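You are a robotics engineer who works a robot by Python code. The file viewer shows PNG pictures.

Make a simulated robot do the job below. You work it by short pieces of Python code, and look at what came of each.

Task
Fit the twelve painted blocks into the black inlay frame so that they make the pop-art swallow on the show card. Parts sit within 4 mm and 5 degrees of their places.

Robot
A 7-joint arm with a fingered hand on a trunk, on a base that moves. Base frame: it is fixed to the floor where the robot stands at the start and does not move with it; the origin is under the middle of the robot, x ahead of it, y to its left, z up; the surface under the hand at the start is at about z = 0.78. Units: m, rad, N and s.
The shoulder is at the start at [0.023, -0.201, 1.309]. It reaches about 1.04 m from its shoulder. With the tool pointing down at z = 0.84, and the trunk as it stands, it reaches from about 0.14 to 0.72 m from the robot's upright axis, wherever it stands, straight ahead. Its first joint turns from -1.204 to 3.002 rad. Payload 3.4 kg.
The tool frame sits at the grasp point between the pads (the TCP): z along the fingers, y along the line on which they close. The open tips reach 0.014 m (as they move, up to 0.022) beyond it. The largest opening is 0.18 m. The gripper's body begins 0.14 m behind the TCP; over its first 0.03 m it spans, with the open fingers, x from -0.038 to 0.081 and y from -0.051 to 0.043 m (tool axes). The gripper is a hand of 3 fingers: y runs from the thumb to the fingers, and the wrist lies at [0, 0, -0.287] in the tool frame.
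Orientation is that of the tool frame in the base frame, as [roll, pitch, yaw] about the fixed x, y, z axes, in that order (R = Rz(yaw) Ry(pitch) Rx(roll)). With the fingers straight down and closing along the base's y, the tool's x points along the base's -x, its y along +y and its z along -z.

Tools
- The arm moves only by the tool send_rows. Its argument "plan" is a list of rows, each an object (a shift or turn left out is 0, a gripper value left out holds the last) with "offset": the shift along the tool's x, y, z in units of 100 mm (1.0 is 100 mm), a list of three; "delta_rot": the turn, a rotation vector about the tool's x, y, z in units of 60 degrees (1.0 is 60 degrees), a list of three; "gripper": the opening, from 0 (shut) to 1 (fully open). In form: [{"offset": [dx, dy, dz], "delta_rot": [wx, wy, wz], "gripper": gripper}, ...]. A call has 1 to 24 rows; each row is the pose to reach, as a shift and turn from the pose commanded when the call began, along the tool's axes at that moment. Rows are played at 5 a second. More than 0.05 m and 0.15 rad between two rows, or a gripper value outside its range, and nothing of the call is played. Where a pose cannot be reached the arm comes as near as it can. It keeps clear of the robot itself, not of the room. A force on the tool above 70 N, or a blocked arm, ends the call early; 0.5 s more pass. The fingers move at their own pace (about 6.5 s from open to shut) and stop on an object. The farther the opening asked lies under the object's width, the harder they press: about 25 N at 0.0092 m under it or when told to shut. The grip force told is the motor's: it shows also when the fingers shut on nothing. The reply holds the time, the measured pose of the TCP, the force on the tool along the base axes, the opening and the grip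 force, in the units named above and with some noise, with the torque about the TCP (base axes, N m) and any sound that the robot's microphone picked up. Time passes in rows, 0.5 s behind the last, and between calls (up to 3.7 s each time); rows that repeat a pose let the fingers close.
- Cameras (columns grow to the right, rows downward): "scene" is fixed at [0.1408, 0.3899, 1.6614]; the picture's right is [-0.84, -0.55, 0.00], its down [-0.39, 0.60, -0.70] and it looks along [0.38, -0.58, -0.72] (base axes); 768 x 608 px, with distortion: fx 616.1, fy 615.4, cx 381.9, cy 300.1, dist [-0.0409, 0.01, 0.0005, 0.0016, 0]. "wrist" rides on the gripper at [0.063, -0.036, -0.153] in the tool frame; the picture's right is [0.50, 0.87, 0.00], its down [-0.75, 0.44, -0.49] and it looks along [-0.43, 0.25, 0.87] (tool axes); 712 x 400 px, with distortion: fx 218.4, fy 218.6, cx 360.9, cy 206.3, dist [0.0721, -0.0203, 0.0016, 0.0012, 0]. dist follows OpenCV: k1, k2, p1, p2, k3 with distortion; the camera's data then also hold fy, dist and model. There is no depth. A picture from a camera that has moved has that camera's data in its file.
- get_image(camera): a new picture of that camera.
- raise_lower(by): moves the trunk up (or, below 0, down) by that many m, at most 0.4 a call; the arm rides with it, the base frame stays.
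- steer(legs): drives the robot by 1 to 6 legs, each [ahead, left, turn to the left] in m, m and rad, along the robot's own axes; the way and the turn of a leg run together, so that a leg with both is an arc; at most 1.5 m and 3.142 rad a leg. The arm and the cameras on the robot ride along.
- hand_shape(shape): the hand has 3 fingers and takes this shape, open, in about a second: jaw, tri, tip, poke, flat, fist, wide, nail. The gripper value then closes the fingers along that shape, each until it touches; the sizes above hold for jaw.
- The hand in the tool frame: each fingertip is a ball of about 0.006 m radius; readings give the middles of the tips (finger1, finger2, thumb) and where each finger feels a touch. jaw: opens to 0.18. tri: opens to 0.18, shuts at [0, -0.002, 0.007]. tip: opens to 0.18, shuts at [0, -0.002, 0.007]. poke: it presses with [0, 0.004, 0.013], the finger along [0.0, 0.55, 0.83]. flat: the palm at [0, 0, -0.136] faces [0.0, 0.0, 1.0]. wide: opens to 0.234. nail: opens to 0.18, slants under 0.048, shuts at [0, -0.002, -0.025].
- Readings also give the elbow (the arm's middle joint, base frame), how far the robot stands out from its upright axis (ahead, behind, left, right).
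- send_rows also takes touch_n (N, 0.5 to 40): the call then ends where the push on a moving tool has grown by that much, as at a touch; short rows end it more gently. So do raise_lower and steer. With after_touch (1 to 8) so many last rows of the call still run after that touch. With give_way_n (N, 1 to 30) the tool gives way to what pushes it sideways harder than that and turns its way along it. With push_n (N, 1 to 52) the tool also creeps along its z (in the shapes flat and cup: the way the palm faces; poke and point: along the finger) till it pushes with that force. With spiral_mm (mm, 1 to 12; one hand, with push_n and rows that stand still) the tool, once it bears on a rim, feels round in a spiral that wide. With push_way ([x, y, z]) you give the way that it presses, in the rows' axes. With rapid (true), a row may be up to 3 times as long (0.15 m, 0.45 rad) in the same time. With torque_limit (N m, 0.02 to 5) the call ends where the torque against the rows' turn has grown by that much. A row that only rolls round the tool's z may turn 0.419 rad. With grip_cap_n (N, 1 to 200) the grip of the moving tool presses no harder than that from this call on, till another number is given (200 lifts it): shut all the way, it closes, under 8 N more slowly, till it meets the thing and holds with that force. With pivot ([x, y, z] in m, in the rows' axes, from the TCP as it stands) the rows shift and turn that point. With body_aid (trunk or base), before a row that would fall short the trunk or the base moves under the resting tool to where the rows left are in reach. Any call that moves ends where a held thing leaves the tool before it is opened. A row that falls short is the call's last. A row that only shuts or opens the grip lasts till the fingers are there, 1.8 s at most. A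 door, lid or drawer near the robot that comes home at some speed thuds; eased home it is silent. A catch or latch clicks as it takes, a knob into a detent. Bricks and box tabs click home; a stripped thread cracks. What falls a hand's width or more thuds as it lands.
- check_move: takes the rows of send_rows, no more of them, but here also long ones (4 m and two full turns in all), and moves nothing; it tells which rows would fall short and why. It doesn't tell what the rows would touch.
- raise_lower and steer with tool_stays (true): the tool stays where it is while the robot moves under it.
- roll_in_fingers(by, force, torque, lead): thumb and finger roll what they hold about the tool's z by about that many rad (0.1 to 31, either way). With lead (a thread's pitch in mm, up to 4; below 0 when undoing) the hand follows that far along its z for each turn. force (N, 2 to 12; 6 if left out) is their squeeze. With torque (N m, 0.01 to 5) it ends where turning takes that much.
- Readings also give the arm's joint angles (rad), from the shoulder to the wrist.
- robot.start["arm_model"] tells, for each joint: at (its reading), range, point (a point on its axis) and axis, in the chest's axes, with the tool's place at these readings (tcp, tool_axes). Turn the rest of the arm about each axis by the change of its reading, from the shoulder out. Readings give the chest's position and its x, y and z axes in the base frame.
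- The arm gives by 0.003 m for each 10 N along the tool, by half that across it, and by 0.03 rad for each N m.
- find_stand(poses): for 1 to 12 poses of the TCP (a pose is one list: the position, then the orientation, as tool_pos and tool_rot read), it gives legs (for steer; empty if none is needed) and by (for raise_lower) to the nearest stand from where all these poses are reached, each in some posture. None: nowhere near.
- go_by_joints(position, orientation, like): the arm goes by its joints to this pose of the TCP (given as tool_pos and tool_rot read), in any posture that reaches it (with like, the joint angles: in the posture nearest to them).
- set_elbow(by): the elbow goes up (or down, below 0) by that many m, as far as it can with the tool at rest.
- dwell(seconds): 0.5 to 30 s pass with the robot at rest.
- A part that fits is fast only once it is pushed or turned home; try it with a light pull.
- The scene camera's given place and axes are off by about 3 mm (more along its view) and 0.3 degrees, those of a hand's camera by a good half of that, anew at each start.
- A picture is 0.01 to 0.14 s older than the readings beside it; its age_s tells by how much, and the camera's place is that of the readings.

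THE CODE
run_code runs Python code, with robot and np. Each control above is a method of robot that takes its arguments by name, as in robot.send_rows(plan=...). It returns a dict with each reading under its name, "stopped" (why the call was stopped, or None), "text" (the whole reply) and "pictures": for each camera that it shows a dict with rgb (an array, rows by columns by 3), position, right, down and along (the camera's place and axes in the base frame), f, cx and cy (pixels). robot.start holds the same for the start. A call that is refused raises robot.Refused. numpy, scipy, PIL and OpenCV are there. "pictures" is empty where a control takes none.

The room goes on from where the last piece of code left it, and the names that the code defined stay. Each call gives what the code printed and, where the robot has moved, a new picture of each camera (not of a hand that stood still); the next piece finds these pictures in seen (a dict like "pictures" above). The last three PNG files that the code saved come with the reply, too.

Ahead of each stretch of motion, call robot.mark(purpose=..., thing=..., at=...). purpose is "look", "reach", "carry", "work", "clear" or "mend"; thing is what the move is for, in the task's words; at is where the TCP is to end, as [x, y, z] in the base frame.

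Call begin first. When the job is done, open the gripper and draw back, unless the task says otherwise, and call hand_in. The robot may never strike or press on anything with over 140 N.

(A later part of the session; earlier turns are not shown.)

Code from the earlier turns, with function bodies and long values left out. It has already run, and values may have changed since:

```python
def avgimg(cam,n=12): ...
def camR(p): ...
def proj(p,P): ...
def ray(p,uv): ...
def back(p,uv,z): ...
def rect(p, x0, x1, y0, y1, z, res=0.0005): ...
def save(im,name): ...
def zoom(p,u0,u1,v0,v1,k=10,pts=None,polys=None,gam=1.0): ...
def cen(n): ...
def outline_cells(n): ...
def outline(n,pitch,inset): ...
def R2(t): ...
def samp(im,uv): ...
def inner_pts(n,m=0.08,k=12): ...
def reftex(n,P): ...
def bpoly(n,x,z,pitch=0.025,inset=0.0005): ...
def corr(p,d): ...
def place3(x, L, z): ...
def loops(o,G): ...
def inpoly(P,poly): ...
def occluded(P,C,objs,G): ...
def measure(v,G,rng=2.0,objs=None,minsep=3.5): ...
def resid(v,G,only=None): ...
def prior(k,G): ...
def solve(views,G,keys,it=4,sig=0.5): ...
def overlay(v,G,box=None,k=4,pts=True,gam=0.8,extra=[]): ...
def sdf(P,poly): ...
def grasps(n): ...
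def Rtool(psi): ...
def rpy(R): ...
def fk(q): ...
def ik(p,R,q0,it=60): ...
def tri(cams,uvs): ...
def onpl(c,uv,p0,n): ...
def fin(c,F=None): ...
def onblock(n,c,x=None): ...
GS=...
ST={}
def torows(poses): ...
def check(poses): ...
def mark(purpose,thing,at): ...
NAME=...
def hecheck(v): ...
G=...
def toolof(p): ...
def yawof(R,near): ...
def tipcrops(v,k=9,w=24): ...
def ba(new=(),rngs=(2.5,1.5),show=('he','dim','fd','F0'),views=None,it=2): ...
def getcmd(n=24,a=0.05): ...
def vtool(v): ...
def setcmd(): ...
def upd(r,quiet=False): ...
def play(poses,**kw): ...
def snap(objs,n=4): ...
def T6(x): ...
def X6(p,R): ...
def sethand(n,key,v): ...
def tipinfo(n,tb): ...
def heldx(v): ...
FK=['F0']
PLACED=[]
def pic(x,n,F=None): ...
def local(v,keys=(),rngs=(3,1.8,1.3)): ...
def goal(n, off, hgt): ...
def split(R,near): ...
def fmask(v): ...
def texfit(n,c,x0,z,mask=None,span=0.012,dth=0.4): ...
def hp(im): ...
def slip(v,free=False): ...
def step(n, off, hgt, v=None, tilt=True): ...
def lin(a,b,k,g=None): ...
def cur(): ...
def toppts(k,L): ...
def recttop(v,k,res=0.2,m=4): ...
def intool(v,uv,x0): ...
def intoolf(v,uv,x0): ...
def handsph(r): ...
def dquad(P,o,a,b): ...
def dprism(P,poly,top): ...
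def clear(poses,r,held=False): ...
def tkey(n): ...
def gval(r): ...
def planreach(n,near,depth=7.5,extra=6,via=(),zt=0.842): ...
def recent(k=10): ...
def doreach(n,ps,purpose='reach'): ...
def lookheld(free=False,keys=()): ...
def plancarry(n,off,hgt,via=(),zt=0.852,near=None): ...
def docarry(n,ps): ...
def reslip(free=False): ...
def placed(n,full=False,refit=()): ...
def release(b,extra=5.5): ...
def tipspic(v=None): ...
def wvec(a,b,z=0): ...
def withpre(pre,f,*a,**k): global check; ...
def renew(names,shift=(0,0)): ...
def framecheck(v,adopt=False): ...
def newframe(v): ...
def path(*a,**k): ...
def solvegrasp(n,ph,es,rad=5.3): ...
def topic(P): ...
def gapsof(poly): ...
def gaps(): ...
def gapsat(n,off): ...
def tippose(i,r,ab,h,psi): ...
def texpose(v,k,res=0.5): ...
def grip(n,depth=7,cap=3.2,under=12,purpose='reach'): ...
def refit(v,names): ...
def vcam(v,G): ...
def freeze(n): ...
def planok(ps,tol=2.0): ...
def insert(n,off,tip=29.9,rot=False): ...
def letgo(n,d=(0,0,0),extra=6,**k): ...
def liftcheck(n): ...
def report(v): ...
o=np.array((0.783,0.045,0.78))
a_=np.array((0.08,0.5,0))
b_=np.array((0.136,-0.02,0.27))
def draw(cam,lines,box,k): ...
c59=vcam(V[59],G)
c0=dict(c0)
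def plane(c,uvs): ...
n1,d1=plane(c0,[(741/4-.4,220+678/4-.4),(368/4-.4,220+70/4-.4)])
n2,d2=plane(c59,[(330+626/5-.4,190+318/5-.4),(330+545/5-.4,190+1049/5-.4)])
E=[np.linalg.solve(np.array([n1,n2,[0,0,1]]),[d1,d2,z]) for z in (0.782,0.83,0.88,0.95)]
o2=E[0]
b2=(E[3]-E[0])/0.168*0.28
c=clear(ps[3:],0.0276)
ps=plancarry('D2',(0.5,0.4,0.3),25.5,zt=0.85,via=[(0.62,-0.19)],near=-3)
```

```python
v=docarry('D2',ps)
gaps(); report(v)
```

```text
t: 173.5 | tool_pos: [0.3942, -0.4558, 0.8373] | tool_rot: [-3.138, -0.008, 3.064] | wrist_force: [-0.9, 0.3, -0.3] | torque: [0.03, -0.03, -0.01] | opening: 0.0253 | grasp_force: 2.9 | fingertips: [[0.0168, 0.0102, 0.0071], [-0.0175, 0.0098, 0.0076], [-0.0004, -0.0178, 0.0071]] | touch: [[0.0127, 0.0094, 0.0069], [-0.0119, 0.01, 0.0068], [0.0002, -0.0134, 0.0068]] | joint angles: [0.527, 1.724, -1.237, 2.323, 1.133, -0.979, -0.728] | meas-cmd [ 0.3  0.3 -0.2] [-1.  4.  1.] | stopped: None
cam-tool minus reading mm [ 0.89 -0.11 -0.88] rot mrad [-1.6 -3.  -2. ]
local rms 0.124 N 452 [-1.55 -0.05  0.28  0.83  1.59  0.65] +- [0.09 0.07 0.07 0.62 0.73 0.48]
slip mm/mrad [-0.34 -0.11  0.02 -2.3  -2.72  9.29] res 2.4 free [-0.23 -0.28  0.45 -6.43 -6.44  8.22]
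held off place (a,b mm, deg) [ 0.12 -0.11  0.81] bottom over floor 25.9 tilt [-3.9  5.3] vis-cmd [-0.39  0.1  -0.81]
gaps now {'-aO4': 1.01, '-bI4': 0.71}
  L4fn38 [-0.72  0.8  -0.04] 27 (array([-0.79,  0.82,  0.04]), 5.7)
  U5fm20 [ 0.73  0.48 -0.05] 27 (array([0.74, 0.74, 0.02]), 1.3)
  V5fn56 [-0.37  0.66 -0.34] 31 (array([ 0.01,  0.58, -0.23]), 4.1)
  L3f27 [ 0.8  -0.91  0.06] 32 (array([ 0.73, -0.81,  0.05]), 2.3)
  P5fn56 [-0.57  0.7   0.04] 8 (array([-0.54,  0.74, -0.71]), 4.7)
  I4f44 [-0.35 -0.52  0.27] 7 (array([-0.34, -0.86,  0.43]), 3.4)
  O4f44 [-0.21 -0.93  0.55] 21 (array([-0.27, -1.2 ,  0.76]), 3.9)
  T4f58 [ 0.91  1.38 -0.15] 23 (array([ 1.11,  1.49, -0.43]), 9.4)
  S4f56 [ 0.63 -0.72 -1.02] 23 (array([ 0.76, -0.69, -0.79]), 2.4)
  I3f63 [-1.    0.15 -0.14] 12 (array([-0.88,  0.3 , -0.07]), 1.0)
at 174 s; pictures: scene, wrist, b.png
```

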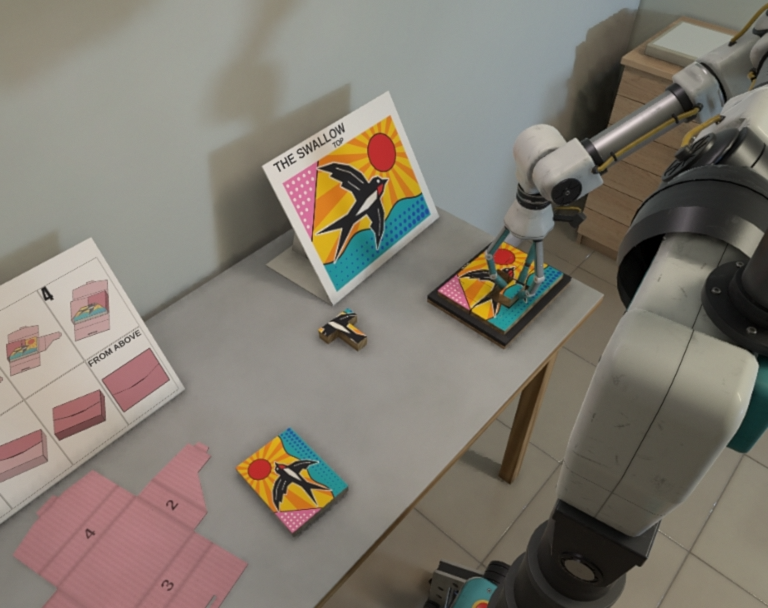

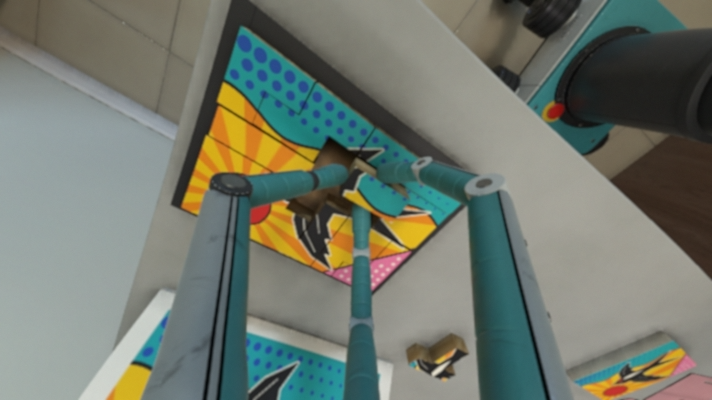

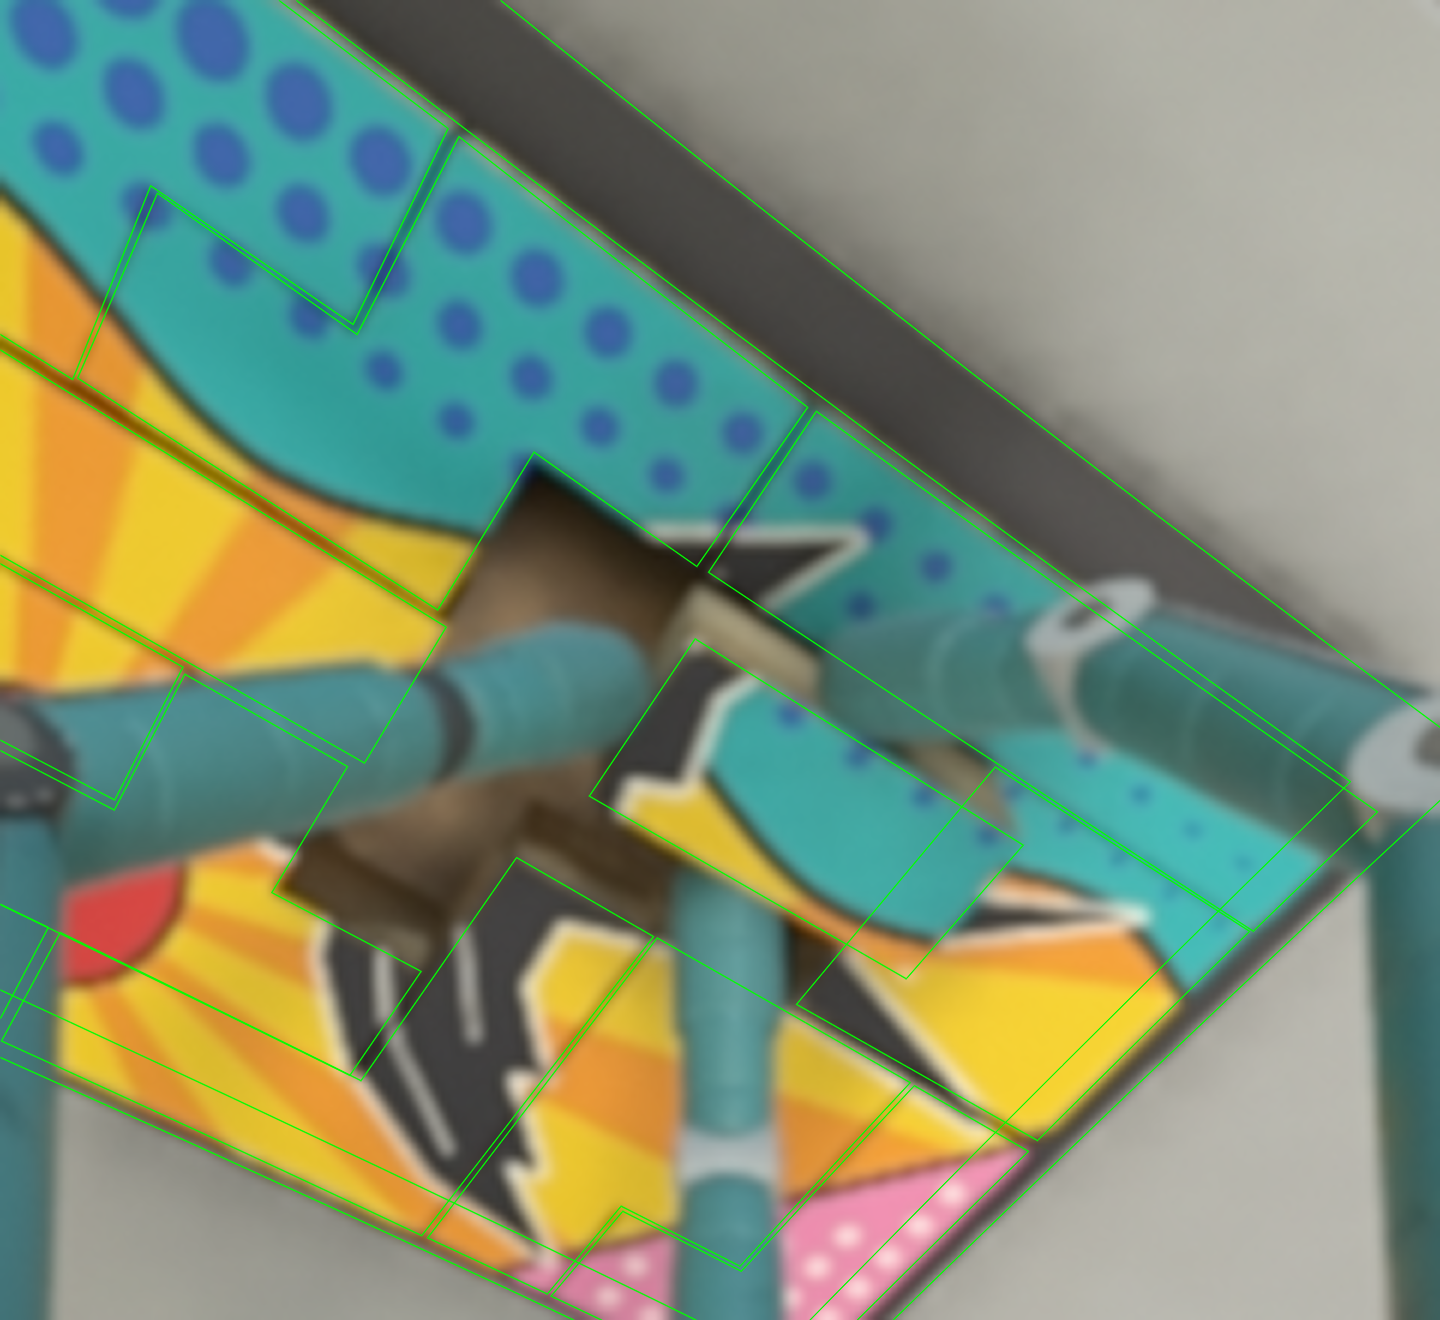

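```python
ok=insert('D2',(-0.1,-0.2,0.8),tip=29.5,rot=False)
print(ok)
```

```text
t: 174.9 | tool_pos: [0.3944, -0.4552, 0.824] | tool_rot: [-3.137, -0.003, 3.062] | wrist_force: [-0.4, -0.4, 0.0] | torque: [0.0, 0.01, 0.0] | opening: 0.0253 | grasp_force: 3.7 | fingertips: [[0.0168, 0.0102, 0.0071], [-0.0175, 0.0098, 0.0076], [-0.0004, -0.0178, 0.0071]] | touch: [[0.0125, 0.0095, 0.0068], [-0.0124, 0.0103, 0.0069], [-0.0005, -0.013, 0.007]] | joint angles: [0.513, 1.705, -1.25, 2.306, 1.108, -0.965, -0.717] | meas-cmd [ 0.5  0.6 -2.3] [-2. -1. -1.] | stopped: None
cam-tool minus reading mm [-0.43 -1.5   0.11] rot mrad [-1.7  2.8 -1.1]
local rms 0.128 N 482 [-0.27  0.9   1.31  2.12 -0.42  1.35] +- [0.08 0.06 0.07 0.59 0.71 0.47]
slip mm/mrad [-0.34 -0.1  -0.   -2.46 -3.05  9.23] res 2.5 free [-0.29 -0.17  0.2  -5.76 -5.13  8.56]
held off place (a,b mm, deg) [-0.07  0.05  0.78] bottom over floor 14.6 tilt [-4.3  4.5] vis-cmd [-0.17  0.04 -0.92]
gaps now {'-aO4': 0.83, '-bI4': 0.9}
[[-22.7 -55.5  30.1]
 [-24.8 -21.2  29.4]
 [  4.  -36.2  30.1]]
True
at 175 s; pictures: scene, wrist, b.png
```

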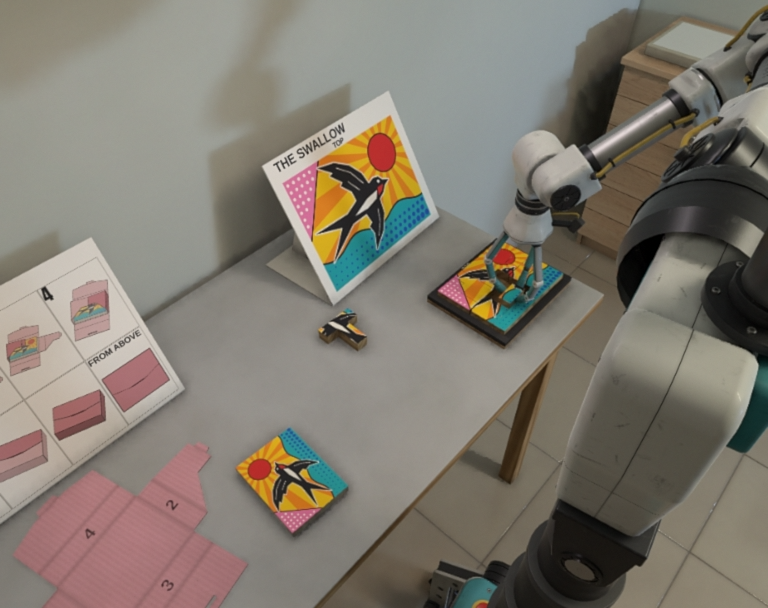

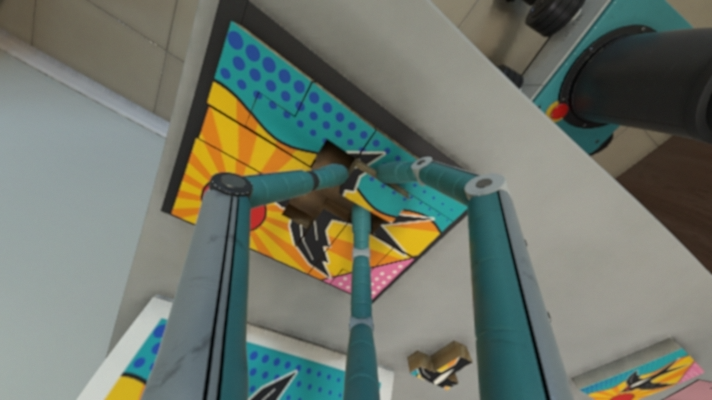

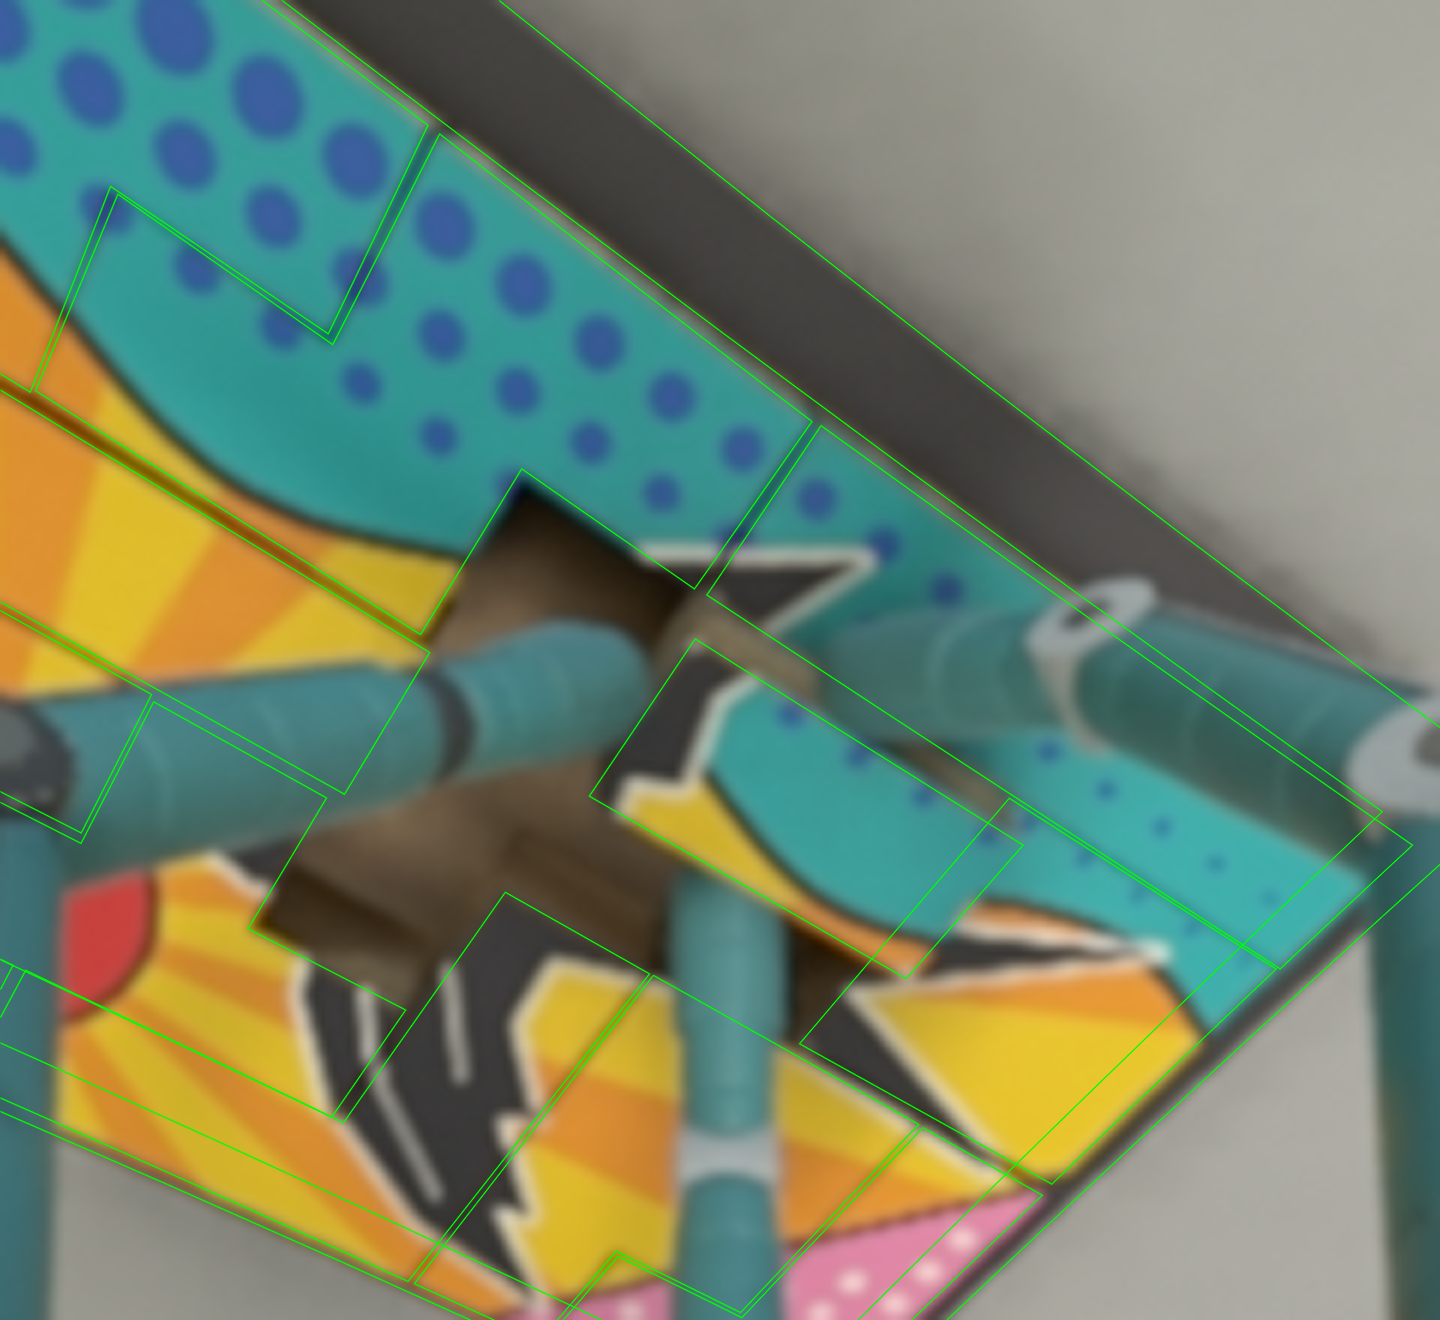

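```python
v=letgo('D2',(-0.7,-0.8,0))
```

```text
t: 176.1 | tool_pos: [0.3944, -0.4545, 0.8264] | tool_rot: [-3.138, -0.006, 3.061] | wrist_force: [0.3, -0.7, 0.7] | torque: [0.0, 0.02, 0.01] | opening: 0.0371 | grasp_force: 0.0 | fingertips: [[0.0217, 0.0131, 0.0077], [-0.0215, 0.0129, 0.0074], [-0.0009, -0.025, 0.0069]] | joint angles: [0.513, 1.707, -1.248, 2.309, 1.107, -0.967, -0.716] | meas-cmd [1.2 0.5 0.1] [-1.  2. -2.] | stopped: None
cam-tool minus reading mm [-0.63 -0.47 -1.44] rot mrad [-2.  -2.  -0.2]
local rms 0.179 N 533 [-0.34  0.18  0.91  1.26  1.78  1.89] +- [0.08 0.06 0.06 0.59 0.69 0.45]
L4fn38 kept  [-0.72  0.8  -0.04] 28 | paint (array([-0.82,  0.97,  0.23]), array([0.17, 0.16, 0.33]), 5.6)
U5fm20 kept  [ 0.73  0.48 -0.05] 23 | paint (array([0.8 , 0.8 , 0.12]), array([1.41, 1.22, 1.84]), 1.4)
V5fn56 kept  [-0.37  0.66 -0.34] 39 | paint (array([-0.1 ,  0.91, -0.06]), array([0.22, 0.17, 0.32]), 4.1)
L3f27 kept  [ 0.8  -0.91  0.06] 56 | paint (array([ 0.72, -0.57,  0.05]), array([0.07, 0.1 , 0.3 ]), 2.5)
P5fn56 kept  [-0.57  0.7   0.04] 8 | paint (array([-0.34,  0.88, -0.23]), array([0.22, 0.26, 0.54]), 4.3)
I4f44 kept  [-0.35 -0.52  0.27] 5 | paint (array([-0.31, -0.81,  0.27]), array([0.26, 0.16, 0.36]), 2.7)
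O4f44 kept  [-0.21 -0.93  0.55] 25 | paint (array([-0.34, -1.01,  0.66]), array([0.06, 0.12, 0.29]), 4.5)
T4f58 kept  [ 0.91  1.38 -0.15] 29 | paint (array([ 0.93,  1.94, -0.27]), array([0.12, 0.09, 0.26]), 7.3)
S4f56 kept  [ 0.63 -0.72 -1.02] 22 | paint (array([ 0.76, -0.47, -0.81]), array([0.05, 0.11, 0.19]), 2.8)
I3f63 kept  [-1.    0.15 -0.14] 13 | paint (array([-0.89,  0.46, -0.06]), array([1.22, 0.42, 1.69]), 1.1)
D2f68 edges [ 0.22 -0.83  3.36] 21 | paint (array([ 0.8 ,  0.74, -2.72]), array([0.08, 0.09, 0.31]), 3.9)
rms 0.132 N 45050
   he [ 0.21  0.76  1.04  0.98  1.04 -1.09] +- [0.09 0.09 0.09 0.21 0.23 0.28]
   dim [780.4   22.01  26.01   0.39] +- [0.03 0.02 0.01 0.01]
   fd [104.6   78.6   13.8   18.74   7.87] +- [0.03 0.02 0.02 0.04 0.03]
   F20 [  429.06  -475.23 -1724.84] +- [0.03 0.03 0.26]
   v68 [-0.24  0.15  0.9   1.53  2.12  1.62] +- [0.12 0.1  0.1  0.62 0.71 0.49]
{'L4fn38': [-0.7, 0.8, -0.05], 'U5fm20': [0.72, 0.48, -0.05], 'V5fn56': [-0.34, 0.66, -0.34], 'L3f27': [0.79, -0.92, 0.06], 'P5fn56': [-0.56, 0.69, 0.01], 'I4f44': [-0.35, -0.52, 0.27], 'O4f44': [-0.2, -0.93, 0.53], 'T4f58': [0.95, 1.4, -0.2], 'S4f56': [0.68, -0.72, -1.02], 'I3f63': [-0.95, 0.14, -0.15], 'D2f68': [0.8, 0.73, -2.31]}
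seat check 6dof [-0.03 -0.05 -6.92  0.24  3.55 -5.25] +- [ 0.58  0.24 10.06  1.45 25.36 30.18]
at 176 s; pictures: scene, wrist, b.png
```

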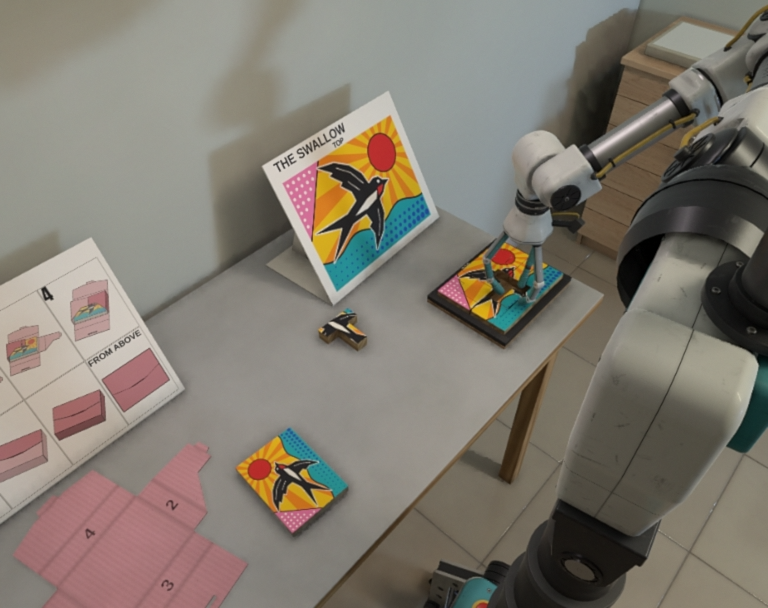

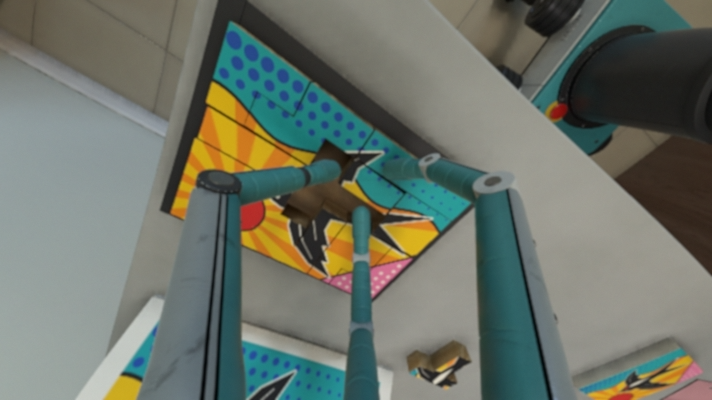

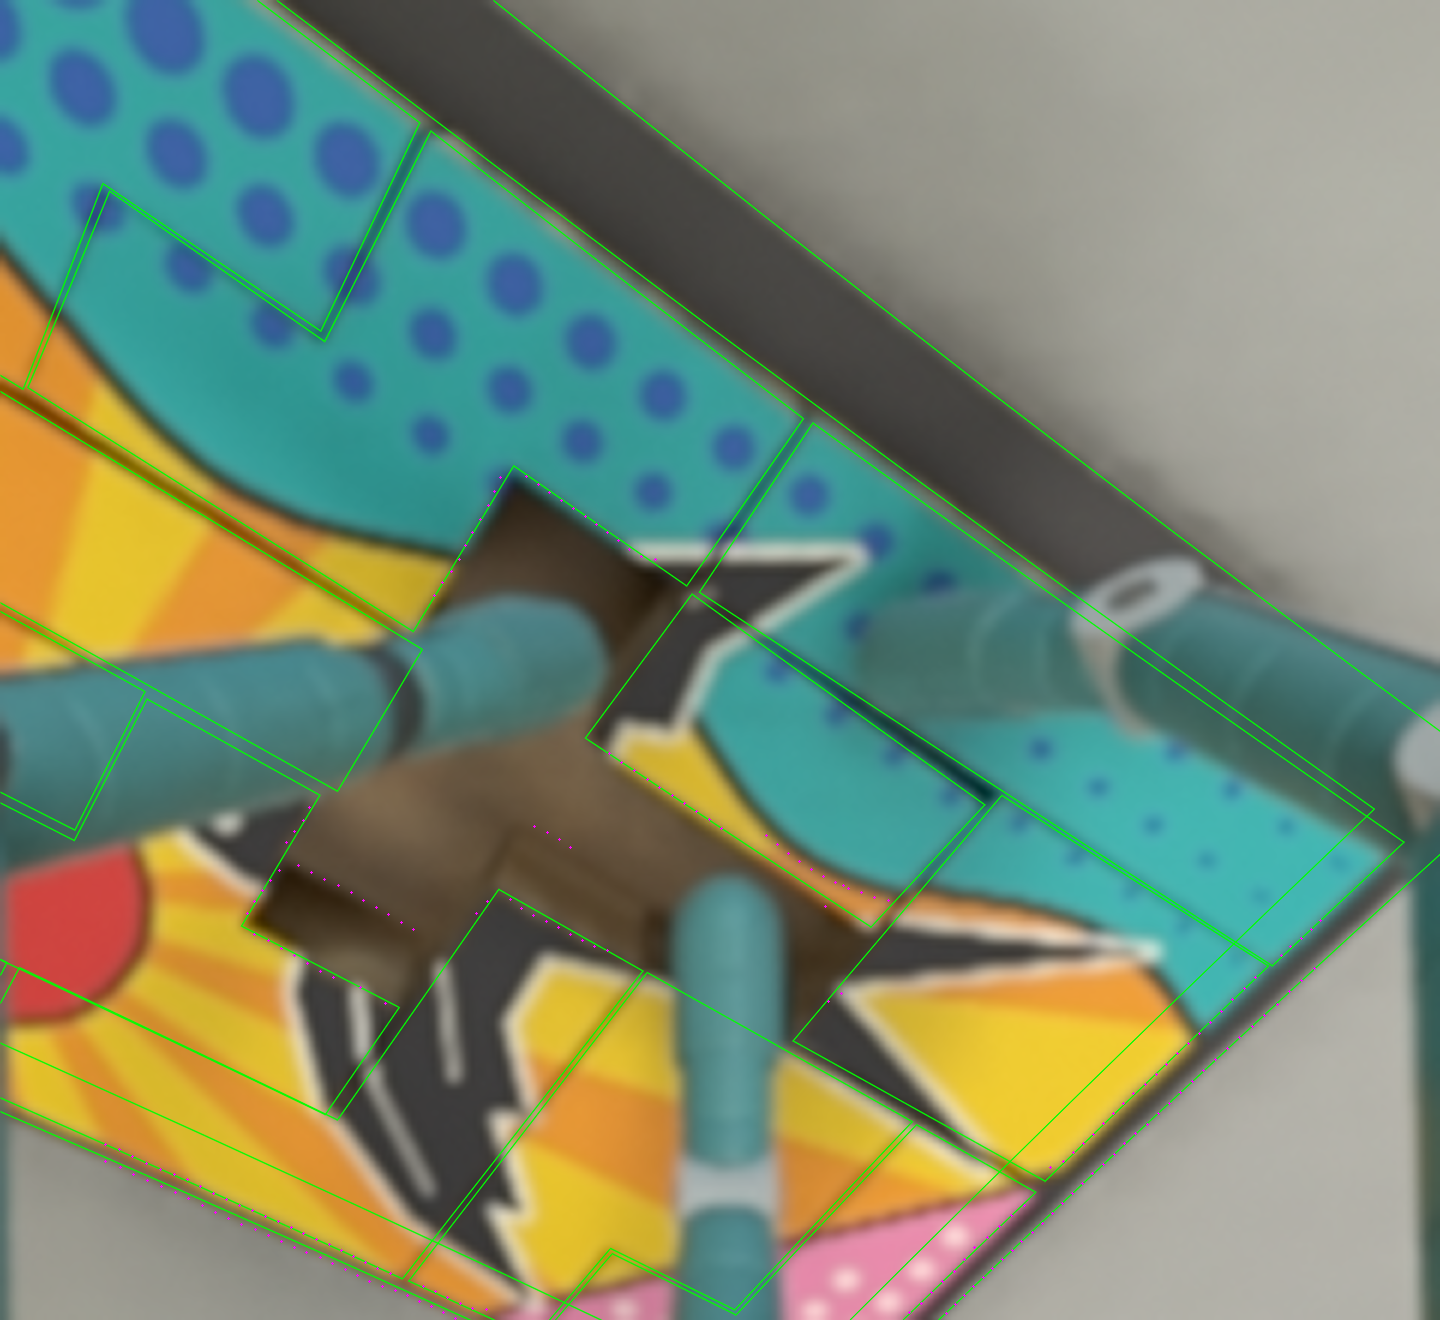

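```python
for r_ in (16,0.016):
    try: print(r_,tippose(0,r_,(34.5,-20.3),18,91))
    except Exception as e: print(e)
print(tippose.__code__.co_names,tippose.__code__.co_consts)
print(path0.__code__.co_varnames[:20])
print(cur(),ST.keys())
print(tipspic())
```

```text
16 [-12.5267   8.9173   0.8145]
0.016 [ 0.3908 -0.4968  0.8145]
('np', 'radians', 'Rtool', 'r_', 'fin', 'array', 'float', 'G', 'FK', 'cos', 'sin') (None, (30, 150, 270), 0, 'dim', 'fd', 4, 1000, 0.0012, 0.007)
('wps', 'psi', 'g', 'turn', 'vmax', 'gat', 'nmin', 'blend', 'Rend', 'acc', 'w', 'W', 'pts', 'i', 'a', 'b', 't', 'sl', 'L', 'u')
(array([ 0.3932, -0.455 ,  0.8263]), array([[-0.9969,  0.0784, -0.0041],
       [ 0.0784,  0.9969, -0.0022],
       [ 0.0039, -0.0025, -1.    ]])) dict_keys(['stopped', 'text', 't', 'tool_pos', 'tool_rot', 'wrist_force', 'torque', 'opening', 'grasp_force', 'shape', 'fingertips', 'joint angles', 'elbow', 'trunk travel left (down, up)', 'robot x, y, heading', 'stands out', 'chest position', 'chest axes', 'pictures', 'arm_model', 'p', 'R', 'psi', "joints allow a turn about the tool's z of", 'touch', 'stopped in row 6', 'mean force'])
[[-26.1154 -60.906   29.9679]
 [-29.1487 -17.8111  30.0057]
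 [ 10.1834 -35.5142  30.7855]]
at 176 s; pictures: none, as the robot has not moved
```

```python
print(tippose(0,0.016,(34.5,-20.3),18,np.radians(91)))
psi=np.radians(45.2); rr=0.0195; H=19.5
def tipsat(p,psi,r):
    out=[]
    for a in (150,30,270):
        w=p+r*np.array([np.cos(psi+np.radians(a)),np.sin(psi+np.radians(a)),0])
        out.append(np.ravel(topic(np.array([w])))[:2])
    return np.round(out,1)
pA=tippose(0,rr,(4.6,-41.4),H,psi); print(tipsat(pA,psi,rr))
pD=pA+wvec(5.5,6); print(tipsat(pD,psi,rr))
p0,R0=cur()
up=pD+[0,0,0.016]
ps=path0([p0+[0,0,0.006],up,pD],psi,g=gval(rr),turn=(0.0,0.65),vmax=0.012,blend=0.005,acc=0.004)
for p in ps: print(np.round(p[0],4),round(np.degrees(yawof(p[1],0)),1),p[2])
print(clear(ps,rr)); print(clear([(pA,Rtool(psi),None)]*2,rr)); check(ps)
```

```text
[ 0.4115 -0.4922  0.8145]
[[  4.6 -41.4]
 [-22.7 -21.6]
 [  8.1  -7.8]]
[[ 10.1 -35.4]
 [-17.2 -15.6]
 [ 13.6  -1.8]]
[ 0.3932 -0.455   0.8291] -1.5 0.15
[ 0.3952 -0.4572  0.8321] 5.8 0.15
[ 0.3978 -0.4601  0.8322] 13.3 0.15
[ 0.4003 -0.4627  0.8322] 20.9 0.15
[ 0.4028 -0.4654  0.8321] 28.4 0.15
[ 0.4055 -0.4683  0.8321] 36.0 0.15
[ 0.409  -0.4721  0.8319] 43.5 0.15
[ 0.4113 -0.4747  0.8249] 45.2 0.15
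[ 0.4113 -0.4747  0.8188] 45.2 0.15
[ 0.4113 -0.4747  0.816 ] 45.2 0.15
clearance mm {'V5fn56': 8.9, 'P5fn56': 9.2, 'I4f44': 4.0, 'T4f58': 3.4, 'S4f56': 4.6, 'I3f63': 2.4, 'D2f68': 3.5}
0.0023725600241739243
clearance mm {'V5fn56': 5.7, 'I4f44': -1.4, 'T4f58': 8.3, 'S4f56': -0.2, 'I3f63': 6.7, 'D2f68': -3.8}
-0.0038324920578257596
10 rows; every row is in reach
fingertips at the last pose, as now bent (base frame): [[0.387, -0.481, 0.807], [0.418, -0.45, 0.808], [0.429, -0.492, 0.808]]
at 176 s; pictures: scene, wrist
```

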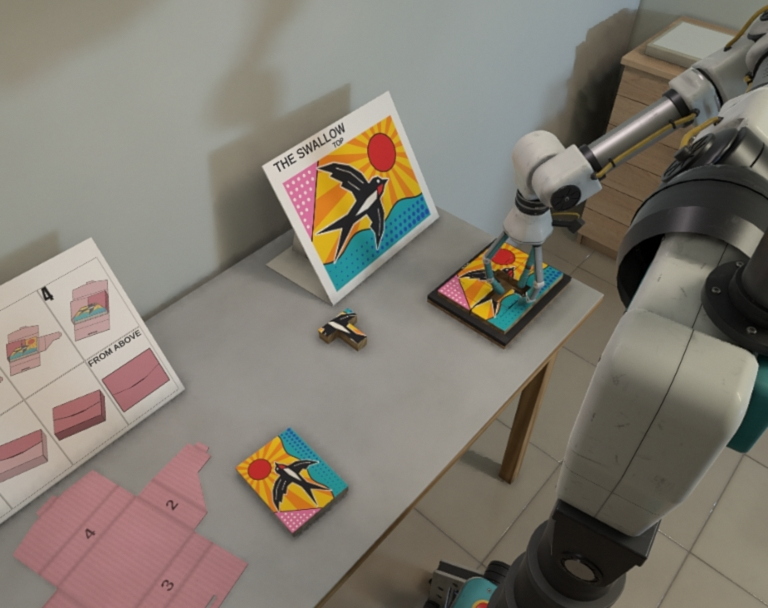

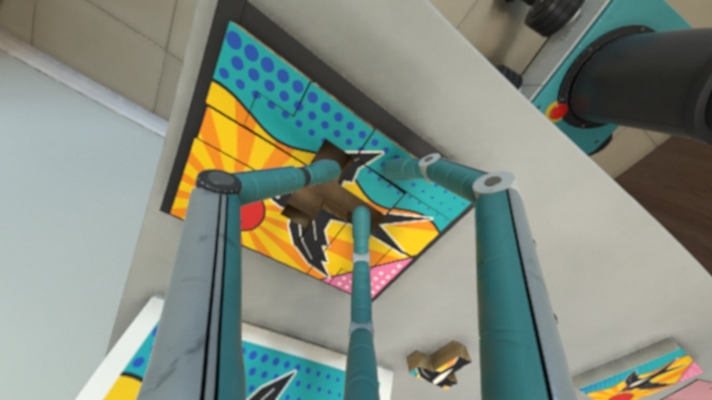

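```python
rr=0.018
pA=tippose(0,rr,(4.6,-39.9),H,psi); print(tipsat(pA,psi,rr))
pD=pA+wvec(5,6)
up=pD+[0,0,0.016]
ps=path0([p0+[0,0,0.006],up,pD],psi,g=gval(rr),turn=(0.0,0.65),vmax=0.012,blend=0.005,acc=0.004)
if clear(ps,rr)>0.002:
    mark('reach',NAME['D2'],pD); r=play(ps)
    v=placed(None,refit=())
    print(tipspic(v))
```

```text
[[  4.6 -39.9]
 [-20.6 -21.6]
 [  7.8  -8.9]]
clearance mm {'V5fn56': 8.4, 'P5fn56': 9.6, 'I4f44': 4.0, 'T4f58': 4.1, 'S4f56': 5.4, 'I3f63': 2.7, 'D2f68': 3.0}
t: 178.5 | tool_pos: [0.4112, -0.4759, 0.8157] | tool_rot: [3.135, -0.002, -2.357] | wrist_force: [-0.8, -0.3, 0.2] | torque: [-0.01, 0.0, 0.02] | opening: 0.0236 | grasp_force: 0.0 | fingertips: [[0.0155, 0.0088, 0.0065], [-0.0148, 0.009, 0.0079], [0.0002, -0.018, 0.0074]] | joint angles: [0.463, 1.672, -1.176, 2.215, 1.164, -0.96, -1.66] | meas-cmd [-0.3 -1.1 -0.3] [ 3.  6. -4.] | stopped: None
cam-tool minus reading mm [ 0.53  0.87 -1.73] rot mrad [-1.  -1.2 -0.2]
local rms 0.187 N 570 [-0.75 -0.4   0.87  0.09 -0.64  0.98] +- [0.05 0.03 0.06 0.45 0.81 0.29]
L4fn38 kept  [-0.7   0.8  -0.05] 33 | paint (array([-0.63,  0.92,  0.14]), array([0.11, 0.11, 0.25]), 4.1)
U5fm20 kept  [ 0.72  0.48 -0.05] 98 | paint (array([ 0.81,  0.66, -0.12]), array([0.09, 0.07, 0.22]), 3.4)
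V5fn56 kept  [-0.34  0.66 -0.34] 20 | paint (array([ 0.  ,  0.65, -0.08]), array([0.06, 0.05, 0.08]), 5.9)
L3f27 kept  [ 0.79 -0.92  0.06] 58 | paint (array([ 0.72, -0.96,  0.  ]), array([0.07, 0.1 , 0.29]), 3.2)
P5fn56 kept  [-0.56  0.69  0.01] 12 | paint (array([-0.23,  0.68, -0.28]), array([0.12, 0.14, 0.37]), 2.2)
I4f44 kept  [-0.35 -0.52  0.27] 43 | paint (array([-0.05, -0.91,  0.25]), array([0.2 , 0.13, 0.34]), 2.5)
O4f44 kept  [-0.2  -0.93  0.53] 13 | paint (array([ 0.06, -1.04,  0.39]), array([0.07, 0.17, 0.31]), 5.5)
T4f58 kept  [ 0.95  1.4  -0.2 ] 9 | paint (array([ 1.22,  1.36, -0.01]), array([0.07, 0.06, 0.24]), 2.7)
S4f56 kept  [ 0.68 -0.72 -1.02] 37 | paint (array([ 0.84, -0.78, -0.97]), array([0.08, 0.13, 0.32]), 2.6)
I3f63 kept  [-0.95  0.14 -0.15] 31 | paint (array([-0.92,  0.19,  0.07]), array([0.3 , 0.22, 0.67]), 1.6)
D2f68 kept  [ 0.8   0.73 -2.31] 1 | paint (array([ 0.96,  0.59, -2.94]), array([0.09, 0.1 , 0.33]), 3.1)
local rms 0.183 N 569 [-0.76 -0.4   0.86  0.11 -0.64  0.97] +- [0.05 0.03 0.06 0.45 0.81 0.29]
{'L4fn38': [-0.7, 0.8, -0.05], 'U5fm20': [0.72, 0.48, -0.05], 'V5fn56': [-0.34, 0.66, -0.34], 'L3f27': [0.79, -0.92, 0.06], 'P5fn56': [-0.56, 0.69, 0.01], 'I4f44': [-0.35, -0.52, 0.27], 'O4f44': [-0.2, -0.93, 0.53], 'T4f58': [0.95, 1.4, -0.2], 'S4f56': [0.68, -0.72, -1.02], 'I3f63': [-0.95, 0.14, -0.15], 'D2f68': [0.8, 0.73, -2.31]}
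[[ 10.2709 -34.1219  20.1209]
 [-14.3085 -16.4054  18.6823]
 [ 13.7372  -3.462   19.0756]]
at 178 s; pictures: scene, wrist, b.png
```

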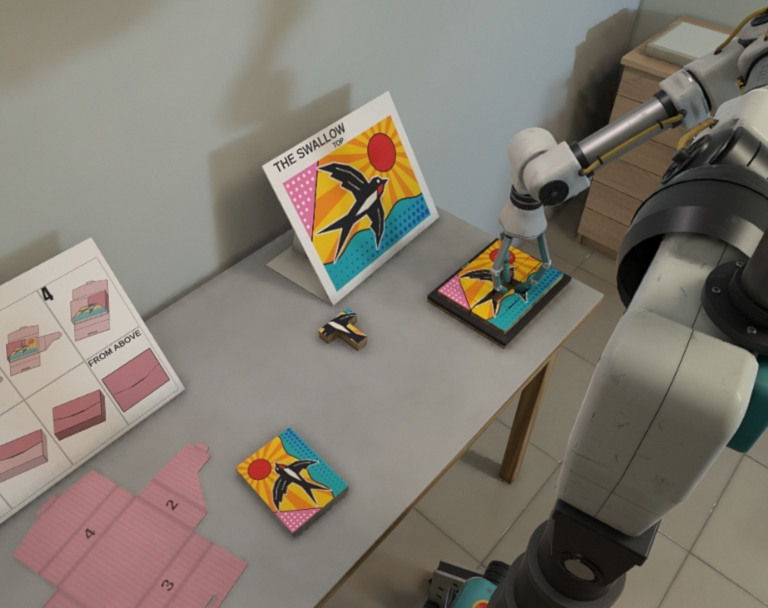

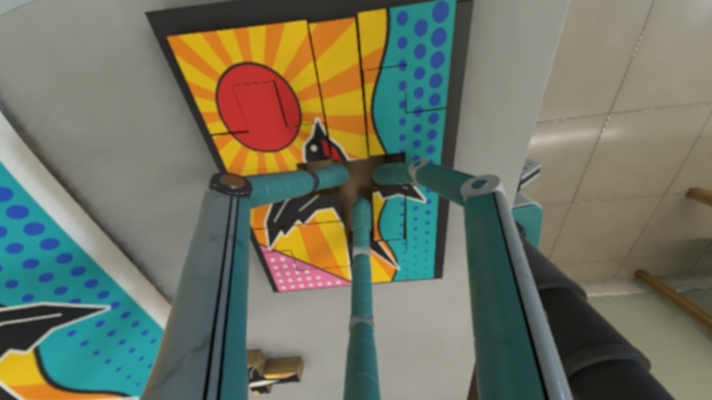

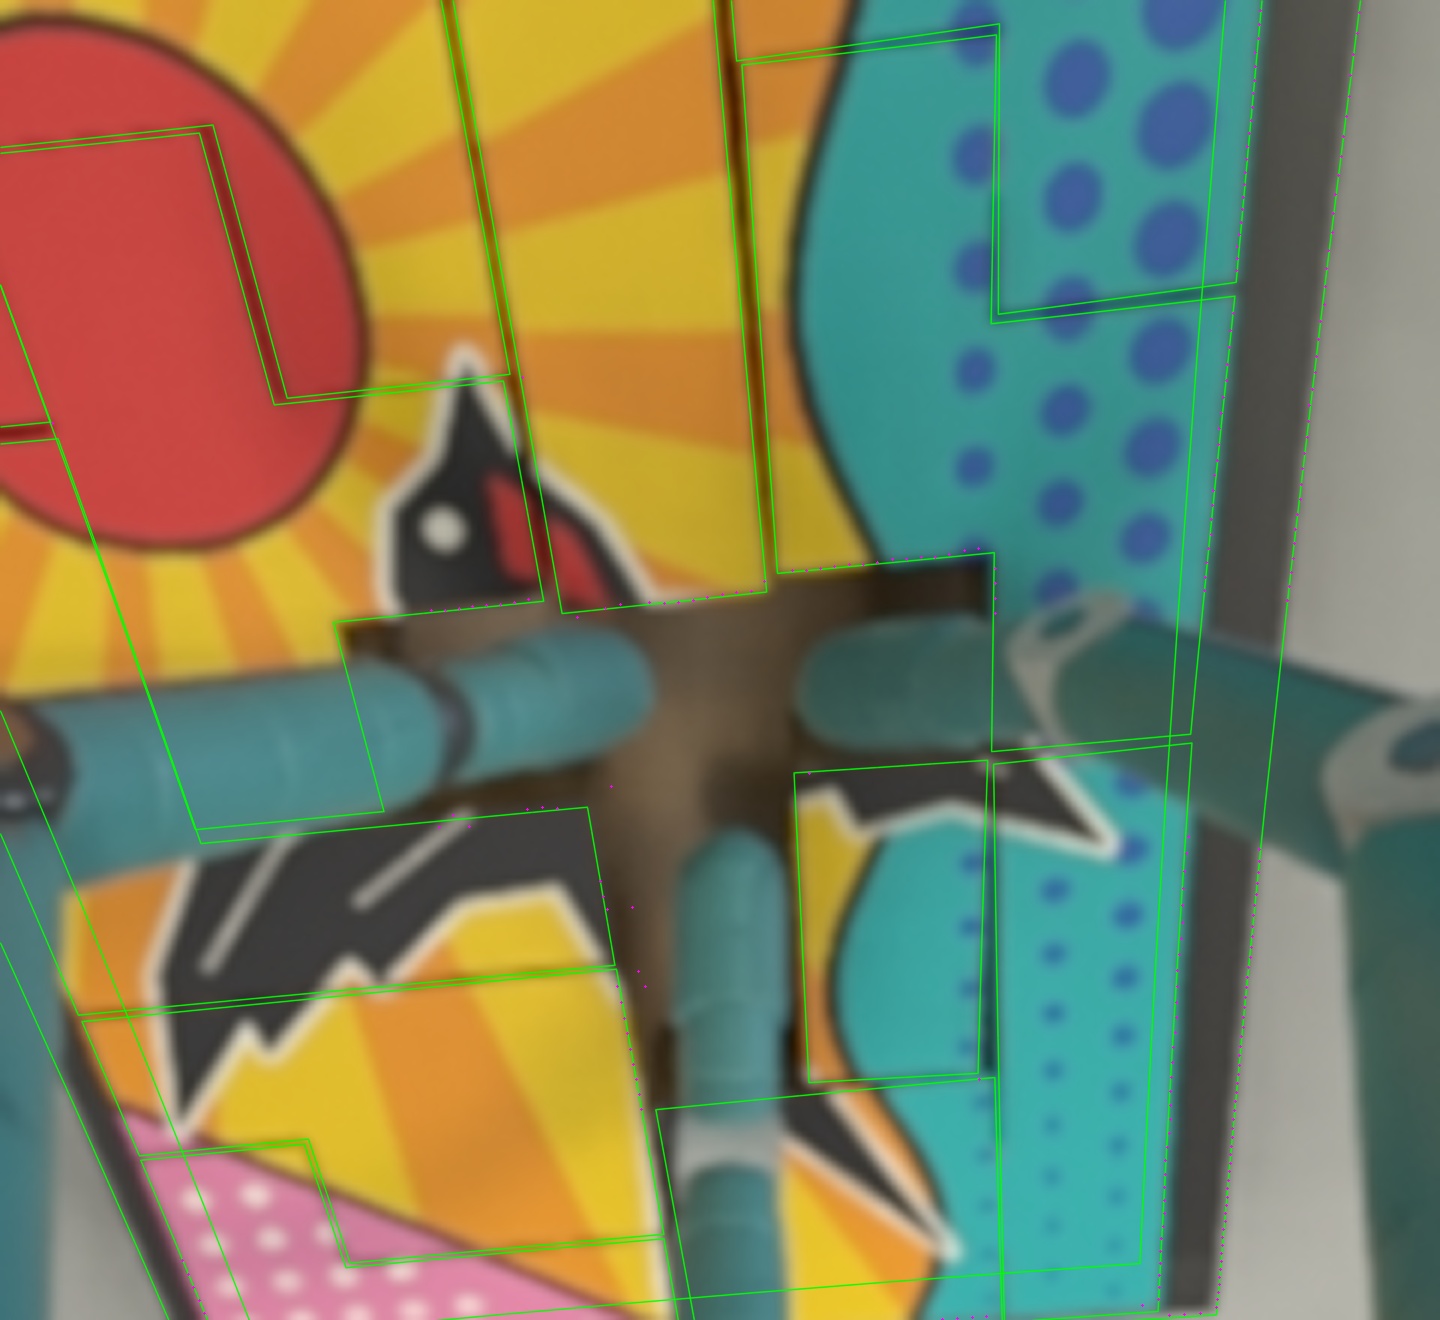

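```python
p0,R0=cur()
Bp=p0+wvec(-6.1,-5.6,-0.6)
ps=[(p0+wvec(-3,-2.8,-0.6),R0,None),(p0+wvec(-4.7,-4.3,-0.6),R0,None),(Bp,R0,None)]
mark('work',NAME['D2'],Bp); r=play(ps,touch_n=2.5)
renew(['D2'],(-1.4,-1.6)); 
k=[k for k in PLACED if k.startswith('D2')][0]; G[k][2]=G[FK[0]][2]
v=placed(None,refit=('D2',))
print(tipspic(v))
```

```text
t: 179.4 | tool_pos: [0.407, -0.4678, 0.8156] | tool_rot: [3.136, -0.003, -2.355] | wrist_force: [0.7, -0.3, -0.1] | torque: [0.03, -0.02, 0.0] | opening: 0.0236 | grasp_force: 0.1 | fingertips: [[0.0157, 0.0078, 0.0066], [-0.0148, 0.009, 0.0079], [0.0002, -0.018, 0.0074]] | touch: [[0.011, 0.0118, 0.0074], -, -] | joint angles: [0.457, 1.674, -1.182, 2.238, 1.143, -0.958, -1.632] | meas-cmd [0.1 0.1 0.2] [ 2.  6. -2.] | stopped: None
cam-tool minus reading mm [ 0.17 -1.19 -0.36] rot mrad [-1.3 -0.9 -1.9]
local rms 0.230 N 540 [ 0.17  0.41 -0.31  1.43 -1.54 -0.84] +- [0.05 0.03 0.06 0.46 0.81 0.34]
L4fn38 kept  [-0.7   0.8  -0.05] 29 | paint (array([-0.68,  0.99,  0.15]), array([0.11, 0.11, 0.24]), 4.3)
U5fm20 kept  [ 0.72  0.48 -0.05] 101 | paint (array([ 0.81,  0.67, -0.15]), array([0.08, 0.07, 0.22]), 3.5)
V5fn56 kept  [-0.34  0.66 -0.34] 18 | paint (array([-0.02,  0.71, -0.09]), array([0.07, 0.06, 0.1 ]), 5.4)
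L3f27 kept  [ 0.79 -0.92  0.06] 38 | paint (array([ 0.7 , -0.99, -0.02]), array([0.07, 0.1 , 0.31]), 3.4)
P5fn56 kept  [-0.56  0.69  0.01] 13 | paint (array([-0.23,  0.71, -0.  ]), array([0.13, 0.14, 0.5 ]), 2.0)
I4f44 kept  [-0.35 -0.52  0.27] 42 | paint (array([-0.12, -1.  ,  0.02]), array([0.2 , 0.16, 0.41]), 2.1)
O4f44 kept  [-0.2  -0.93  0.53] 10 | paint (array([-0.44, -1.45, -0.98]), array([0.07, 0.16, 0.31]), 5.2)
T4f58 kept  [ 0.95  1.4  -0.2 ] 16 | paint (array([ 1.22,  1.4 , -0.08]), array([0.07, 0.07, 0.24]), 2.5)
S4f56 kept  [ 0.68 -0.72 -1.02] 44 | paint (array([ 0.79, -0.79, -0.87]), array([0.07, 0.12, 0.28]), 2.7)
I3f63 kept  [-0.95  0.14 -0.15] 23 | paint (array([-0.91,  0.17, -0.  ]), array([0.31, 0.22, 0.68]), 1.6)
D2f70 edges [-0.6  -1.   -0.06] 3 | paint (array([-1.09, -0.73, -2.48]), array([0.1 , 0.11, 0.37]), 3.1)
local rms 0.230 N 540 [ 0.16  0.41 -0.31  1.44 -1.6  -0.84] +- [0.05 0.03 0.06 0.46 0.81 0.34]
{'L4fn38': [-0.7, 0.8, -0.05], 'U5fm20': [0.72, 0.48, -0.05], 'V5fn56': [-0.34, 0.66, -0.34], 'L3f27': [0.79, -0.92, 0.06], 'P5fn56': [-0.56, 0.69, 0.01], 'I4f44': [-0.35, -0.52, 0.27], 'O4f44': [-0.2, -0.93, 0.53], 'T4f58': [0.95, 1.4, -0.2], 'S4f56': [0.68, -0.72, -1.02], 'I3f63': [-0.95, 0.14, -0.15], 'D2f70': [-1.09, -0.72, -2.43]}
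[[  4.7962 -38.0958  20.1037]
 [-20.508  -21.028   18.7735]
 [  7.5575  -8.1281  19.1854]]
at 179 s; pictures: scene, wrist, b.png
```

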